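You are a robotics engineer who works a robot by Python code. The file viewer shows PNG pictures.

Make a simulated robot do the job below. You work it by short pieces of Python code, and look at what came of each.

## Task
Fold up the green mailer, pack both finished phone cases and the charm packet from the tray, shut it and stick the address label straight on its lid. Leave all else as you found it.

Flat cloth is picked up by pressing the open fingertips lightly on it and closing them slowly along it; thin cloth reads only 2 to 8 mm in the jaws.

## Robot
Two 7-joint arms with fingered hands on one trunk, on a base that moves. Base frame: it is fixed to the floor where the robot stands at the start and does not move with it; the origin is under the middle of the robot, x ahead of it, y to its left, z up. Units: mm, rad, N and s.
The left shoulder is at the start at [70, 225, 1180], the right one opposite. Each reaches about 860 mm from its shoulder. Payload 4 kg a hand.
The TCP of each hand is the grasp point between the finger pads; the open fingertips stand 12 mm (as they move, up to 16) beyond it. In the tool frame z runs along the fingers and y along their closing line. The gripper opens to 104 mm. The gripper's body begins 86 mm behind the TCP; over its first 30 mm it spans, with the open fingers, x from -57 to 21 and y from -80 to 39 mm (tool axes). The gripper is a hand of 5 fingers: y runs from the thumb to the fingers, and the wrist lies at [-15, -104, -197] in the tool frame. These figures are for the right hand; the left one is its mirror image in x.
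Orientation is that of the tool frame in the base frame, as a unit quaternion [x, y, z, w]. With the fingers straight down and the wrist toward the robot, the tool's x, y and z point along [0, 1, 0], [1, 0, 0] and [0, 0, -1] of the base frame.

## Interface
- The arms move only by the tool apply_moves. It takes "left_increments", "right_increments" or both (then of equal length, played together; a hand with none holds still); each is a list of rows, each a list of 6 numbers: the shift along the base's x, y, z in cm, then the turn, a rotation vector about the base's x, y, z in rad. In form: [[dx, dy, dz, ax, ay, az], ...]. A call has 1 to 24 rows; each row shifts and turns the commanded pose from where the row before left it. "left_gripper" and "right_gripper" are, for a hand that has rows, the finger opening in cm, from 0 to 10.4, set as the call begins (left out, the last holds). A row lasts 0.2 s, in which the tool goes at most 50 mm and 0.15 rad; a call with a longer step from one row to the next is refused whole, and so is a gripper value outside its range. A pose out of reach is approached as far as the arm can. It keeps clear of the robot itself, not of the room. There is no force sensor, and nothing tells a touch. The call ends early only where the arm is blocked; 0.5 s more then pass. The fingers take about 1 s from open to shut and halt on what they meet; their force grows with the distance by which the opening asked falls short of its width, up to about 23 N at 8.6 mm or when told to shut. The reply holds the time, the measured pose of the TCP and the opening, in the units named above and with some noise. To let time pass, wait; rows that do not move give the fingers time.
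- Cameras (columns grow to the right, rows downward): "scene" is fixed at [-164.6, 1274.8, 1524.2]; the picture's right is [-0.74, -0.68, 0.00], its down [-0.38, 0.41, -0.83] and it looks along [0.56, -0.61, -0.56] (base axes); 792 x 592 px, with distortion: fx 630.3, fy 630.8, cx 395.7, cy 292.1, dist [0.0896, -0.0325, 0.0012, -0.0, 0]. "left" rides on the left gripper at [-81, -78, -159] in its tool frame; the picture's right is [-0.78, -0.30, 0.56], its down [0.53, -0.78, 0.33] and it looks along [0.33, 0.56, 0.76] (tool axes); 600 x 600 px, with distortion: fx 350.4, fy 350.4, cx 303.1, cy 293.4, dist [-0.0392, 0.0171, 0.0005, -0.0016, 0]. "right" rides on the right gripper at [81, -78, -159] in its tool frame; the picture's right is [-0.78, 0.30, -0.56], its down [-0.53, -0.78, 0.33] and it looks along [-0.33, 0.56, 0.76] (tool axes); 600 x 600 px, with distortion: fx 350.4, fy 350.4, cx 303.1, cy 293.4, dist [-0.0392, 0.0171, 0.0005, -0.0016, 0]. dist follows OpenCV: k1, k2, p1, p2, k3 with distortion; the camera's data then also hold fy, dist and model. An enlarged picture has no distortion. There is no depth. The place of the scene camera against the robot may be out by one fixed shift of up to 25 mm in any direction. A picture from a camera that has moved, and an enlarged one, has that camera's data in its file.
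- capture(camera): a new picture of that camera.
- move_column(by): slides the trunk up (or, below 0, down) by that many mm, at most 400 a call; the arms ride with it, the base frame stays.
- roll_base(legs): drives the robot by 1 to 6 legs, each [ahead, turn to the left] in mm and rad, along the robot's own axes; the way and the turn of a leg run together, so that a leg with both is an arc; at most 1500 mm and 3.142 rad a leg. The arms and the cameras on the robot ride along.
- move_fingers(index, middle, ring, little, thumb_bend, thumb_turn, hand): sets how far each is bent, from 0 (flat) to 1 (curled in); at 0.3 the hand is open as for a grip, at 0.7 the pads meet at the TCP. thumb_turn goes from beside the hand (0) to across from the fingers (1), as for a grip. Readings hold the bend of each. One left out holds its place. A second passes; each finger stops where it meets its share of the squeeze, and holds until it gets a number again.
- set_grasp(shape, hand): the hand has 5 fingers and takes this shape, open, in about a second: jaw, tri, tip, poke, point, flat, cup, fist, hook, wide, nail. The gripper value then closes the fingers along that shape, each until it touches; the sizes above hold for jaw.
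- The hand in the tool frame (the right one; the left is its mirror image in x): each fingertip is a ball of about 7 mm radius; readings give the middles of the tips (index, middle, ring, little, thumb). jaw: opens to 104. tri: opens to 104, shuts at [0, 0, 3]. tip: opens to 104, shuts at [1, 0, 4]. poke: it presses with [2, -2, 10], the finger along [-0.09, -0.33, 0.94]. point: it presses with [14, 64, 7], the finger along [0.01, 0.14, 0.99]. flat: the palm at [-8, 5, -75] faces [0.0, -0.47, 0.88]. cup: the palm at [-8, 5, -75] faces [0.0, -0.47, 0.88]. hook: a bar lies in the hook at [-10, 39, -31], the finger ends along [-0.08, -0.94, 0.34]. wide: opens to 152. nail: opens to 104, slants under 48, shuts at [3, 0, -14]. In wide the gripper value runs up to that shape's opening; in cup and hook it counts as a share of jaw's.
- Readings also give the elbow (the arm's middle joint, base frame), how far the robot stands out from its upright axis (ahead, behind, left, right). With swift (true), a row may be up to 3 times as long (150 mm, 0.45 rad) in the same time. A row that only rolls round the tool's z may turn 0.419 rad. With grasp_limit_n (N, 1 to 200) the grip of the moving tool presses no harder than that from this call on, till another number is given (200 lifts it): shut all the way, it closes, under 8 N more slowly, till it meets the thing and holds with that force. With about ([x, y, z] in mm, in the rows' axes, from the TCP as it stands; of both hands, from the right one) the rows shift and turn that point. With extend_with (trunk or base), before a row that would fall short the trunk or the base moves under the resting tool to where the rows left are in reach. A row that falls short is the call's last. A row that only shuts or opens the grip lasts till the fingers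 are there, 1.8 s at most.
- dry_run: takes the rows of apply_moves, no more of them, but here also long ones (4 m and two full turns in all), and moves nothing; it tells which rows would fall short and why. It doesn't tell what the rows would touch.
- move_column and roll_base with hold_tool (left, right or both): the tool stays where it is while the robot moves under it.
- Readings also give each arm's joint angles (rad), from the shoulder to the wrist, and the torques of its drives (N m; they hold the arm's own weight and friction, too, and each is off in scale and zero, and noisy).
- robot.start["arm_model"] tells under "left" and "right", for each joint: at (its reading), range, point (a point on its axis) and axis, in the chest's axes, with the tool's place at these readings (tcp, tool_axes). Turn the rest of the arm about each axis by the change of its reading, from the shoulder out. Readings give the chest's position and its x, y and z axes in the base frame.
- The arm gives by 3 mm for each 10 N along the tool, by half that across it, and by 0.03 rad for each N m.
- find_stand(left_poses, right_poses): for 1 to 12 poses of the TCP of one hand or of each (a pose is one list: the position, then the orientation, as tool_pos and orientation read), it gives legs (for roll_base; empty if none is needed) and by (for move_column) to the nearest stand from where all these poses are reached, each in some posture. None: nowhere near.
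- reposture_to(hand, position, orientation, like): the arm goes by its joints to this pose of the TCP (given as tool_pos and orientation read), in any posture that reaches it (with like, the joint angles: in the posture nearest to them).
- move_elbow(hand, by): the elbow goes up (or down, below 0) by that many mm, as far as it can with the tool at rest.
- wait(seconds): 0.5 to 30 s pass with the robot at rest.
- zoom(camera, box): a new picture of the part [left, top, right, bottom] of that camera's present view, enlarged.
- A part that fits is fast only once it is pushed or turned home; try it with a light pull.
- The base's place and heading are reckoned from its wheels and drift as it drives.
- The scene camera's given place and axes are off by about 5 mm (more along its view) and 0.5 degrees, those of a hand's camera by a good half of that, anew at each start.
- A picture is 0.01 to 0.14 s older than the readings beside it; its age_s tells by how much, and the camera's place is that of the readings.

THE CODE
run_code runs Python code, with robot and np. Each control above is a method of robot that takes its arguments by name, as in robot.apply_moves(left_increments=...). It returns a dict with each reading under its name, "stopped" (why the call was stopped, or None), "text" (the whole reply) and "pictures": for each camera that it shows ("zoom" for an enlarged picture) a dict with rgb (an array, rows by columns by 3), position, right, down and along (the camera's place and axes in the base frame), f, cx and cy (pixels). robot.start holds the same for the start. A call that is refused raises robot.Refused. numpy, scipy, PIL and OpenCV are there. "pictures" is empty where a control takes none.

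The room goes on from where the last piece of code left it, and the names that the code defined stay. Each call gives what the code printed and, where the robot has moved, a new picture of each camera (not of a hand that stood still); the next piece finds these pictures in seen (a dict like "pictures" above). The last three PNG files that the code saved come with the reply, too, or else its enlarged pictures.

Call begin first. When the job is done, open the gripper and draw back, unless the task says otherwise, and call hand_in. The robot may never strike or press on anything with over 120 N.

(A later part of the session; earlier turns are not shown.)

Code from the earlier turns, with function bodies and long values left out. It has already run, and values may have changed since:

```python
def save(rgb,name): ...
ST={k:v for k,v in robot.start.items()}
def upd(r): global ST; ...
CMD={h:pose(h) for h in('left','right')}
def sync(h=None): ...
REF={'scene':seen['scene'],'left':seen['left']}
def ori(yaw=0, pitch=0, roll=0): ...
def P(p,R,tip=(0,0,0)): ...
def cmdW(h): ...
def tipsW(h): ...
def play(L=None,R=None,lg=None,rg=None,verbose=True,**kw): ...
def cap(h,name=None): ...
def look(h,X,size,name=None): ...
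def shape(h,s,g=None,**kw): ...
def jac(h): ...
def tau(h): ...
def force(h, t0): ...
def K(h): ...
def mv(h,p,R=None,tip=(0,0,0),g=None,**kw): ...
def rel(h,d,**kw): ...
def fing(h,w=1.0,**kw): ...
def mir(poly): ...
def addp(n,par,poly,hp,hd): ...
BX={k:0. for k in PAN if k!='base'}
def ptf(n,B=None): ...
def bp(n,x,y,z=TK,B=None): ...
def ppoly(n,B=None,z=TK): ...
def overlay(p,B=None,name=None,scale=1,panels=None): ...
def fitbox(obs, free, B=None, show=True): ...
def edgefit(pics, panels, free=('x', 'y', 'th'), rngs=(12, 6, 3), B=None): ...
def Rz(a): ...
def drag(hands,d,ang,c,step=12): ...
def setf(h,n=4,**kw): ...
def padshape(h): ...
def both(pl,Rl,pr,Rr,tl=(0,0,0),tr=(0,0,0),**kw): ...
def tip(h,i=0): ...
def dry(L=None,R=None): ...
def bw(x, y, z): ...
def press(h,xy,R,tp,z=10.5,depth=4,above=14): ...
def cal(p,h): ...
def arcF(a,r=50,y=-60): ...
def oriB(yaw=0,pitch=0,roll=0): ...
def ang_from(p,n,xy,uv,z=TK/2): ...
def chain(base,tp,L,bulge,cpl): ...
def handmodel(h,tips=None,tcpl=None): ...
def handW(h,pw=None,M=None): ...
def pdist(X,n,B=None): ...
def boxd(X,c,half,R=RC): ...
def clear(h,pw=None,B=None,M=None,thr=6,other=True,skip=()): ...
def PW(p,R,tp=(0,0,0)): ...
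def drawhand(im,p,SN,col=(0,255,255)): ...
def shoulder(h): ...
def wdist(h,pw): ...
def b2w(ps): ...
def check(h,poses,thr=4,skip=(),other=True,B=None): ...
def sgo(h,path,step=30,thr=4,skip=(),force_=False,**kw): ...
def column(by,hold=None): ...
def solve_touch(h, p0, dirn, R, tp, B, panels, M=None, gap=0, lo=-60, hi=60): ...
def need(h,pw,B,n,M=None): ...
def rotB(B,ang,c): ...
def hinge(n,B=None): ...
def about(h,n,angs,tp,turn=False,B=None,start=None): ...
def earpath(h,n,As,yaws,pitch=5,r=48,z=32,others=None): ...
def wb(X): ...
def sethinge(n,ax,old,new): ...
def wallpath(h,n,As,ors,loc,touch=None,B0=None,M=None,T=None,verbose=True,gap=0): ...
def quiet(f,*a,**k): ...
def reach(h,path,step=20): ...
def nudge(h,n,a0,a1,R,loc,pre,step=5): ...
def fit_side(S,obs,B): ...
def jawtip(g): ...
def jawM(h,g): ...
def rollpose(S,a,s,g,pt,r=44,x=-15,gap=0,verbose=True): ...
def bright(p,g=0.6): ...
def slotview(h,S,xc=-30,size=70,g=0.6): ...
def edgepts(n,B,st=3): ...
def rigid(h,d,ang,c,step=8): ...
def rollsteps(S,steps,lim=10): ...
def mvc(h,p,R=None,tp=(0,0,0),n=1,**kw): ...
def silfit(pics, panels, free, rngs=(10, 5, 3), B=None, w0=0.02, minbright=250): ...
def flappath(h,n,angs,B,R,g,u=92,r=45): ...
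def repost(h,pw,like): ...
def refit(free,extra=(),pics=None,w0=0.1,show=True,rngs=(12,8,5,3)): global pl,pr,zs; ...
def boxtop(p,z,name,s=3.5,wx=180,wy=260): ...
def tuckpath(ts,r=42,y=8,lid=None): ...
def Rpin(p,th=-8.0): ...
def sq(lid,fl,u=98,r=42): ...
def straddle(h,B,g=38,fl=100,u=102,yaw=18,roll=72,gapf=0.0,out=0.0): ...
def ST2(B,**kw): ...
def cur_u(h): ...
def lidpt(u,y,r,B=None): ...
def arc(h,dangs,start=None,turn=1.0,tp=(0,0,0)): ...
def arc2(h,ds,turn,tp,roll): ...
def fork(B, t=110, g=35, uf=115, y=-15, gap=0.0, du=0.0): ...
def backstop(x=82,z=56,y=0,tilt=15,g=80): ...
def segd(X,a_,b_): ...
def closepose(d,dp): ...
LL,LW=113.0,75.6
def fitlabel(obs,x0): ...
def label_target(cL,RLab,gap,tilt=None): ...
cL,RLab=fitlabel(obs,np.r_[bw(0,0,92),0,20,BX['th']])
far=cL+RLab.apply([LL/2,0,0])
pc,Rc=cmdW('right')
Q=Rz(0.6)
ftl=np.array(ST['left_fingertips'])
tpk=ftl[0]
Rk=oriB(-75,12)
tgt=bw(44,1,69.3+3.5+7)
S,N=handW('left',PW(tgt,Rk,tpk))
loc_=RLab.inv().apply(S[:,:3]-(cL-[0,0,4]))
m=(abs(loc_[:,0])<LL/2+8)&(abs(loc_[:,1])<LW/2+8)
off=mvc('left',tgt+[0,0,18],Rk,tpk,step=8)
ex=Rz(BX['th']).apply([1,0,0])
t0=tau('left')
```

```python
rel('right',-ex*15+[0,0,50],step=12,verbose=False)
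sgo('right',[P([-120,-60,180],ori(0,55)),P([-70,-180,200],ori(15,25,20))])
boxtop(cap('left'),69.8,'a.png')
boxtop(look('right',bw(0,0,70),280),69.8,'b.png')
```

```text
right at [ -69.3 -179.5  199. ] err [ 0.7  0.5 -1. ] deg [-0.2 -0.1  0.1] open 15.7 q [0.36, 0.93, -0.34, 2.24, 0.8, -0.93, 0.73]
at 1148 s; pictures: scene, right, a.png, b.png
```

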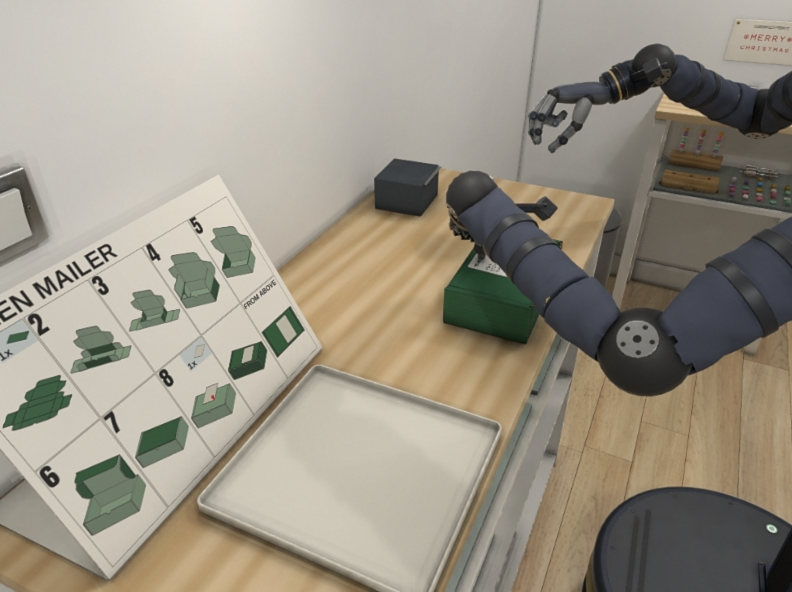

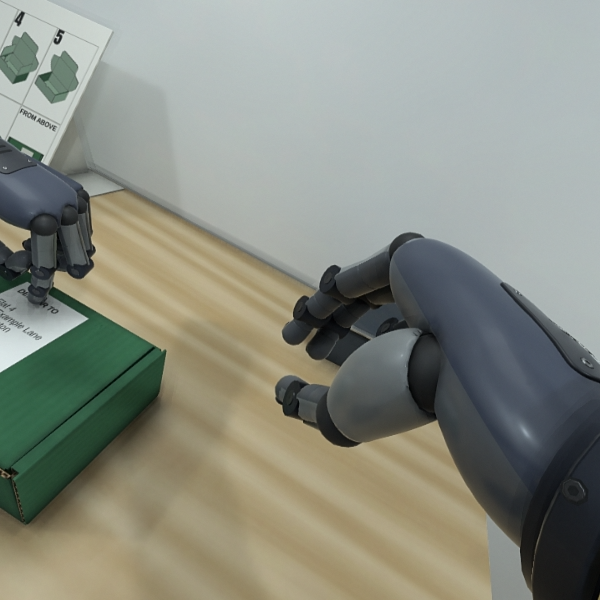

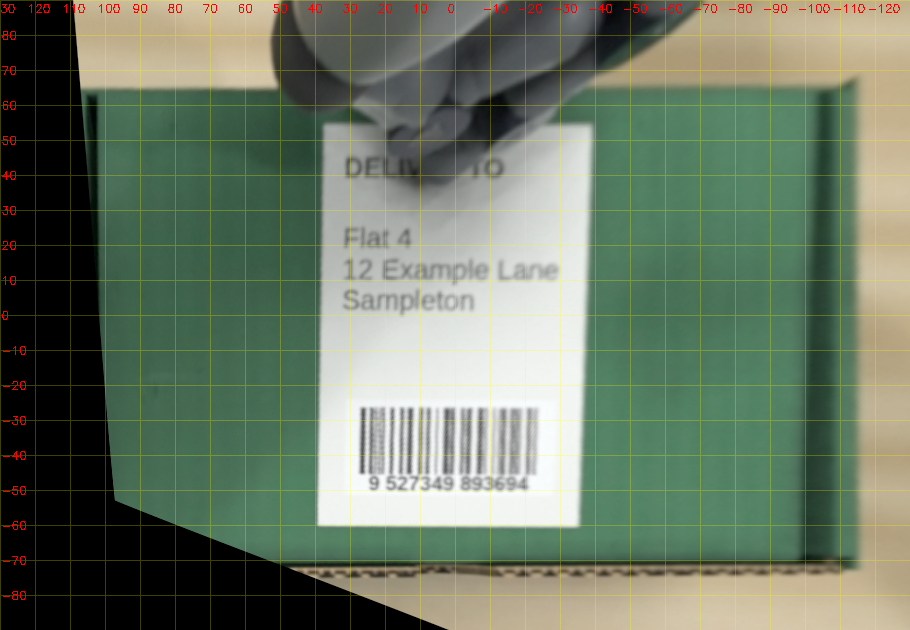

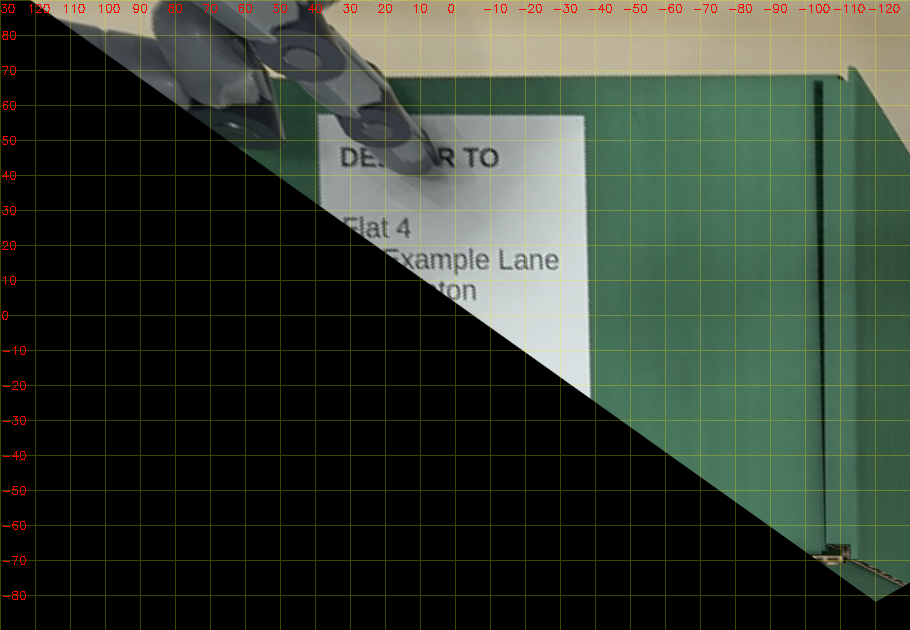

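```python
rel('left',[0,0,12],step=4,verbose=False)
for x,y in ((-2,1),(-45,1),(-45,26),(-45,-24),(-2,-26),(42,-24),(42,26),(-2,27),(20,1),(-24,1)):
    zc=76.8+x*0.02
    mv('left',bw(x,y,zc+9)+off,Rk,tpk,step=12,verbose=False);t0=tau('left')
    mv('left',bw(x,y,zc-6.5)+off,Rk,tpk,step=4,verbose=False);upd(robot.wait(seconds=0.6))
    print((x,y),np.round(wb(tipsW('left')[0]),1),force('left',t0))
    mv('left',bw(x,y,zc+9)+off,Rk,tpk,step=5,verbose=False)
rel('left',[0,20,70],step=15,verbose=False)
boxtop(cap('left'),69.8,'a.png')
```

```text
(-2, 1) [-0.9  1.2 77.9] [ 0.2 -0.5  7. ]
(-45, 1) [-44.5  -0.9  74.2] [-0.   0.1  6.6]
(-45, 26) [-44.6  24.9  74.7] [ 1.5 -1.4  6.6]
(-45, -24) [-44.4 -21.8  73.1] [ 0.8 -1.1  5.8]
(-2, -26) [ -1. -26.  77.] [ 1.3 -0.8  6.9]
(42, -24) [ 42.1 -24.   77.4] [ 1.3 -0.   7.5]
(42, 26) [42.  26.2 76.5] [ 0.6 -0.1  7.1]
(-2, 27) [-1.5 26.5 75.2] [0.7 0.8 8.4]
(20, 1) [19.7  1.3 75.5] [ 0.2 -0.3  7. ]
(-24, 1) [-24.7   0.4  74.4] [ 3.9 -4.4  6.4]
at 1192 s; pictures: scene, left, a.png
```

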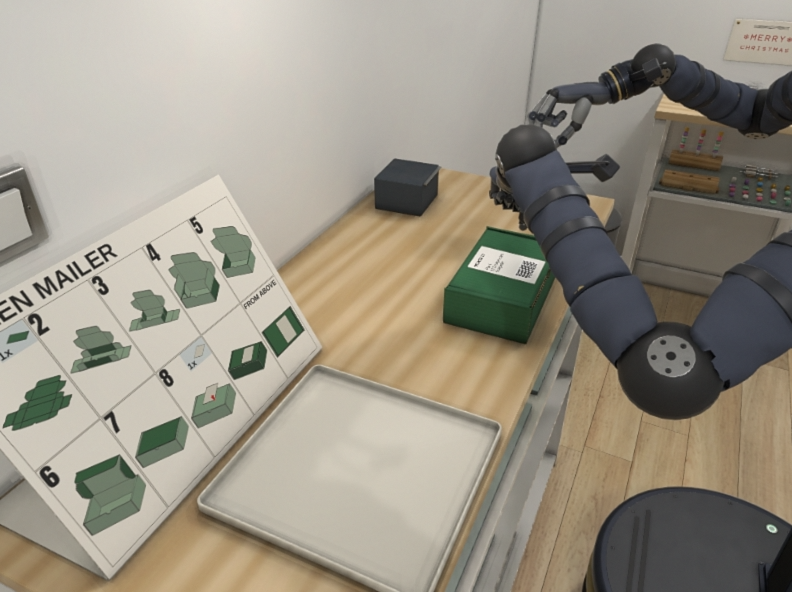

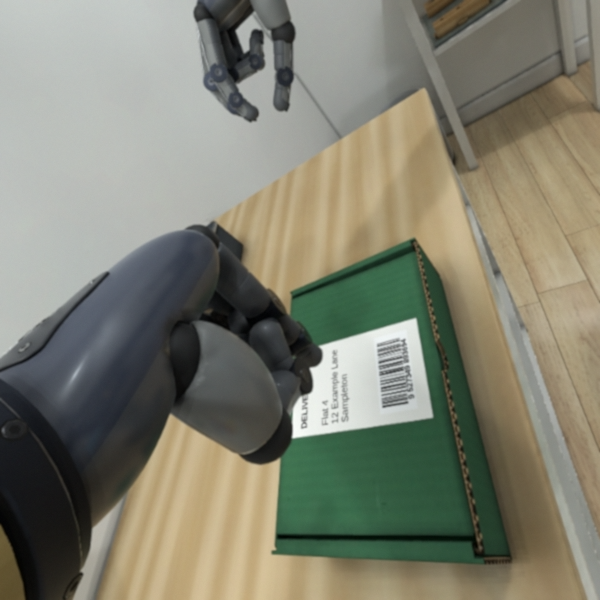

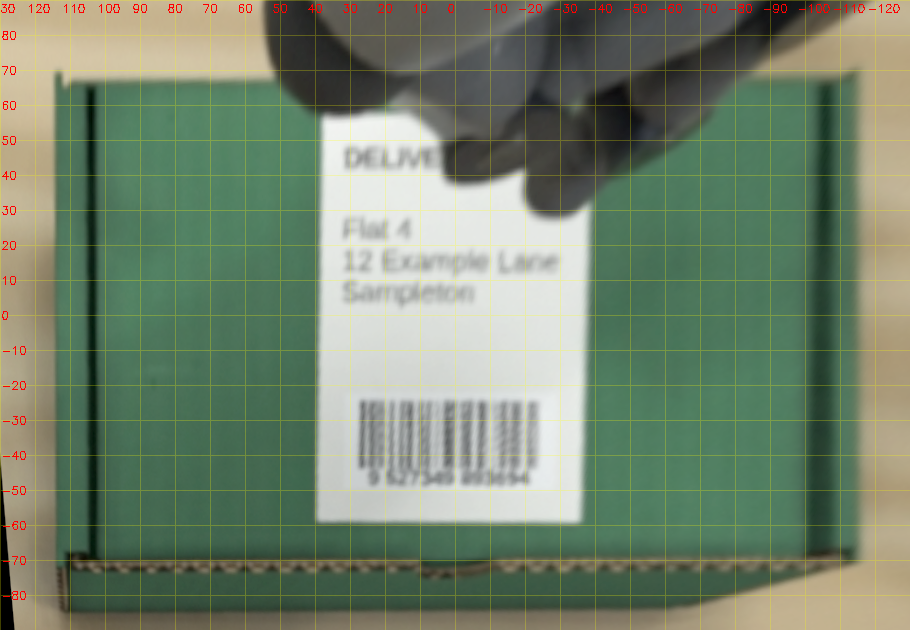

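```python
zA=look('scene',bw(0,0,70),260)
mv('left',bw(-2,1,88)+off,Rk,tpk,step=15,verbose=False);t0=tau('left')
mv('left',bw(-2,1,76.8-10)+off,Rk,tpk,step=3,verbose=False);upd(robot.wait(seconds=1.5));print(force('left',t0),np.round(wb(tipsW('left')[0]),1))
mv('left',bw(-2,1,76.8-4)+off,Rk,tpk,step=3,verbose=False)
mv('left',bw(-2,-11,76.8-4)+off,Rk,tpk,step=2,verbose=False);print(force('left',t0),np.round(wb(tipsW('left')[0]),1))
rel('left',[0,0,14],step=4,verbose=False)
rel('left',[0,30,70],step=15,verbose=False)
boxtop(cap('left'),69,'a.png')
```

```text
[ 0.8  1.6 12.7] [-1.5  2.  76.3]
[-1.2  5.   5.1] [-0.7 -8.8 76.7]
at 1202 s; pictures: scene, left, a.png
```

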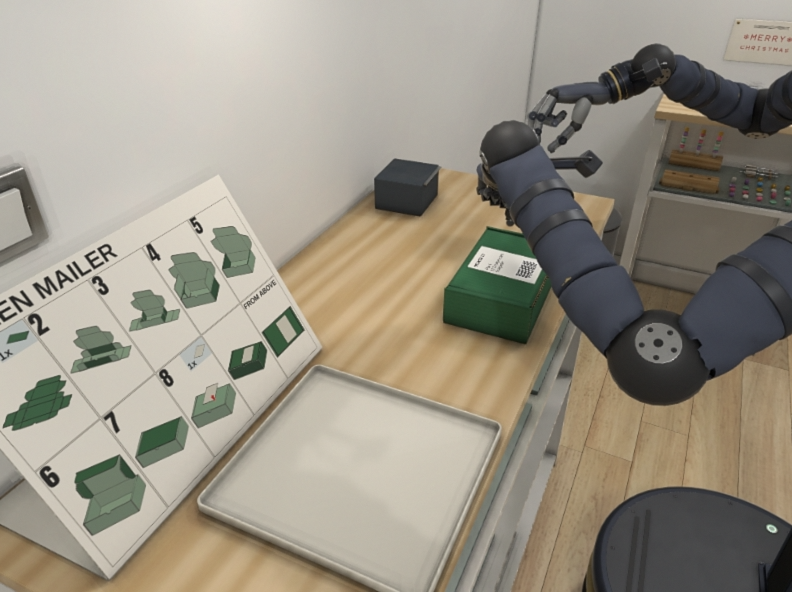

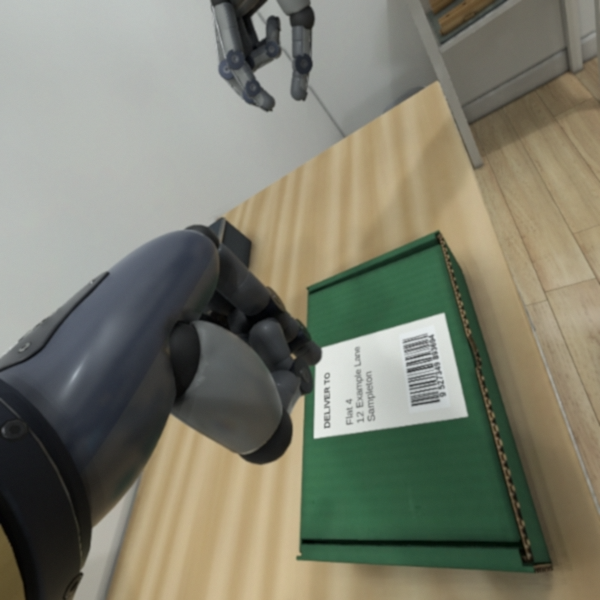

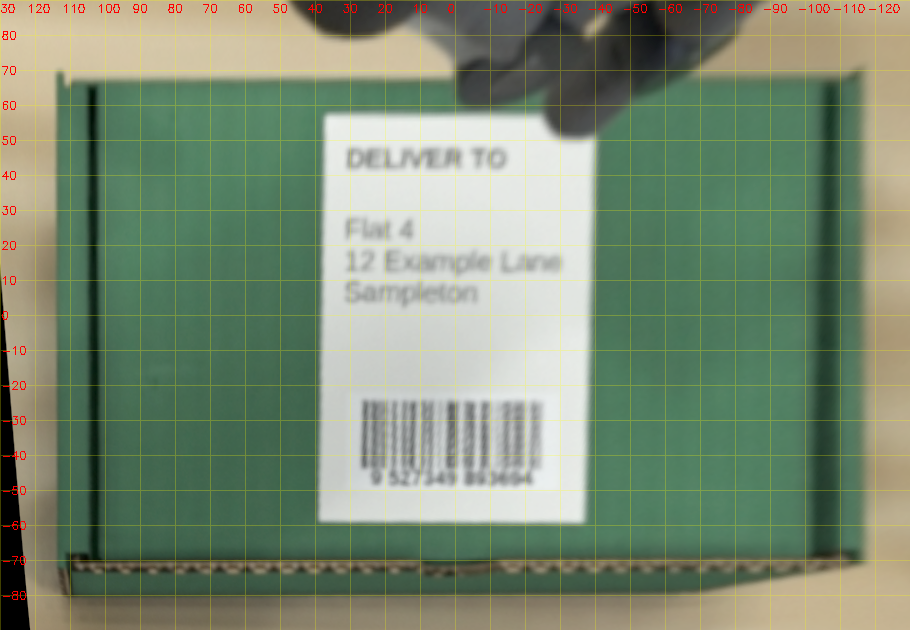

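```python
sgo('left',[P([-30,230,230],ori(-40,10))])
shape('left','jaw',104);shape('right','jaw',104)
upd(robot.roll_base(legs=[[-120,0]]));upd(robot.wait(seconds=0.5));sync()
sgo('right',[P([-190,-260,260],ori(15,20,15))])
upd(robot.wait(seconds=20))
zl=look('left',bw(0,0,50),300,'a.png')
ps=cap('scene')
print(list(REF.keys()))
```

```text
left at [-29.8 231.7 231.9] err [0.2 1.7 1.9] deg [-0.2 -0.3 -0.3] open 0.0 q [0.81, 1.02, -0.54, 2.0, 1.28, -1.21, 0.09]
right at [-190.5 -261.   261.4] err [-0.5 -1.   1.4] deg [ 0.1  0.1 -0.2] open 96.3 q [0.48, 1.19, -0.22, 2.12, 1.24, -0.98, 0.5]
['scene', 'left', 'blank', 'tray', 'lab', 'labL']
at 1237 s; pictures: scene, right, left, a.png
```

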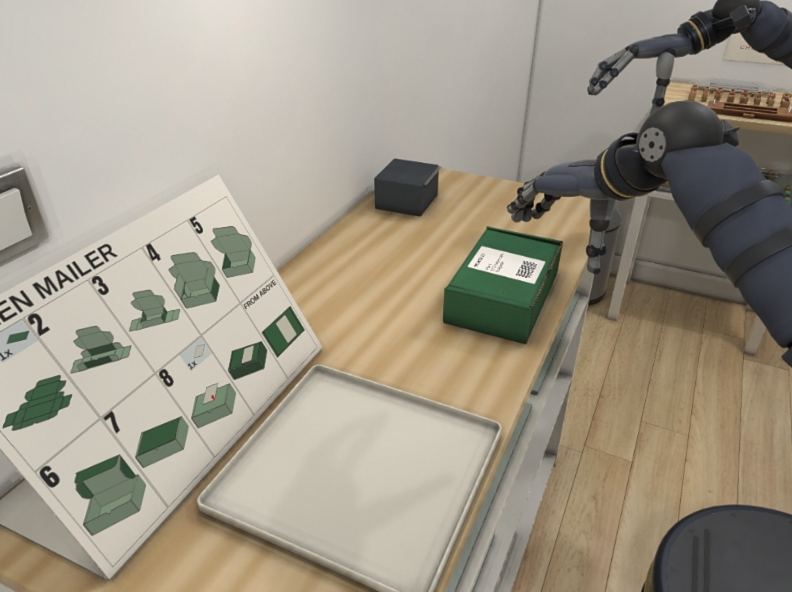

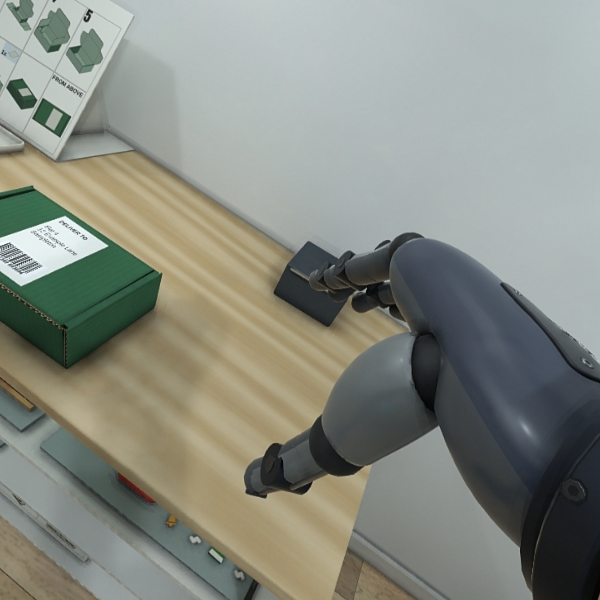

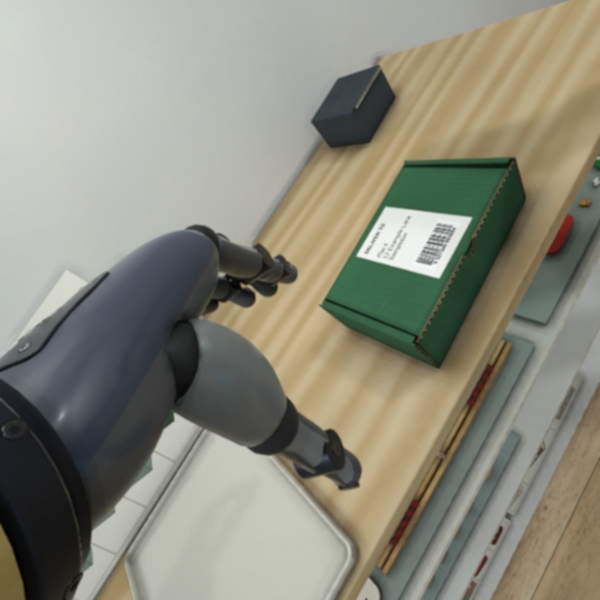

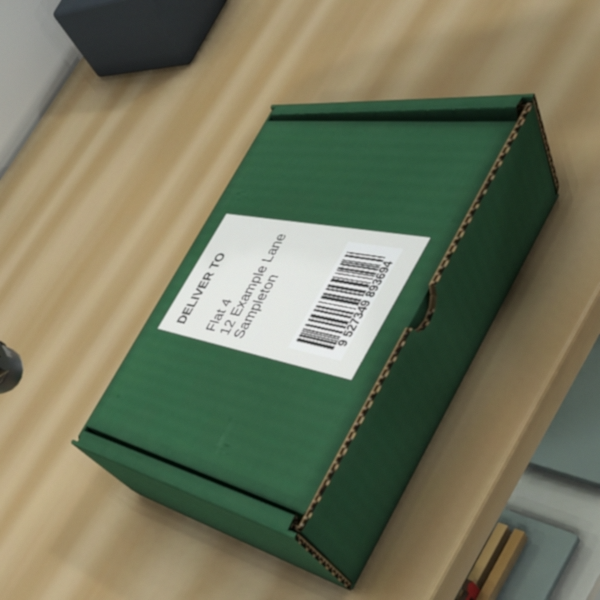

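```python
a0=REF['scene']['rgb'].astype(float);a1=cap('scene')['rgb'].astype(float)
save(((a0+a1)/2).astype(np.uint8),'a.png')
look('scene',bw(0,0,40),300,'b.png')
print(ST['left_opening'],ST['right_opening'])
```

```text
102.8 96.3
at 1240 s; pictures: a.png, b.png
```

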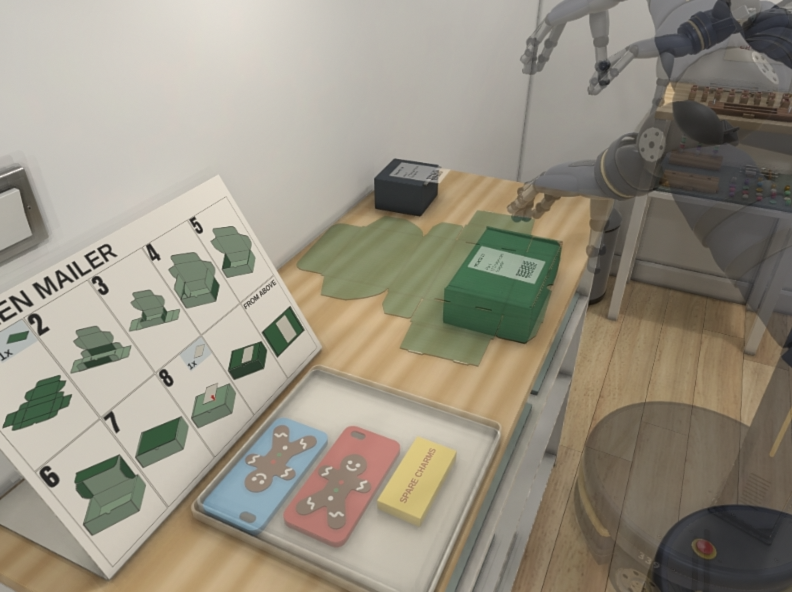

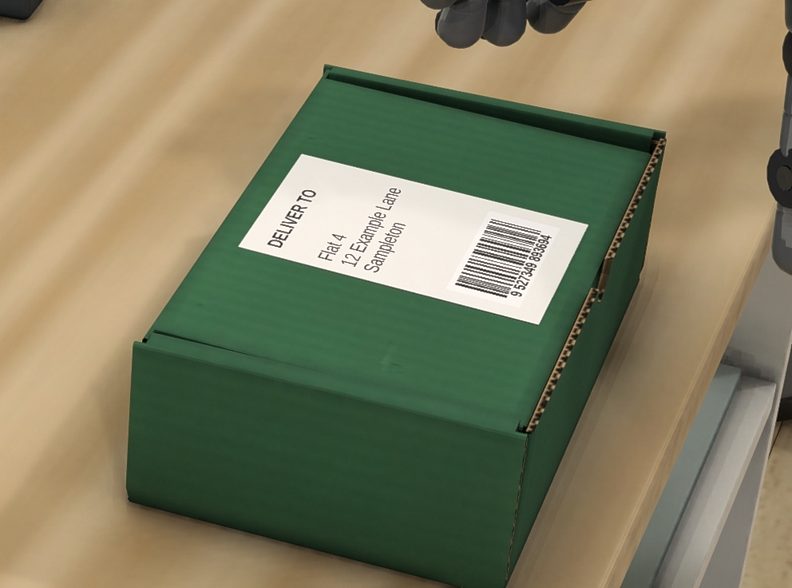

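Request:
hand_in()

```text
Handed in.
```

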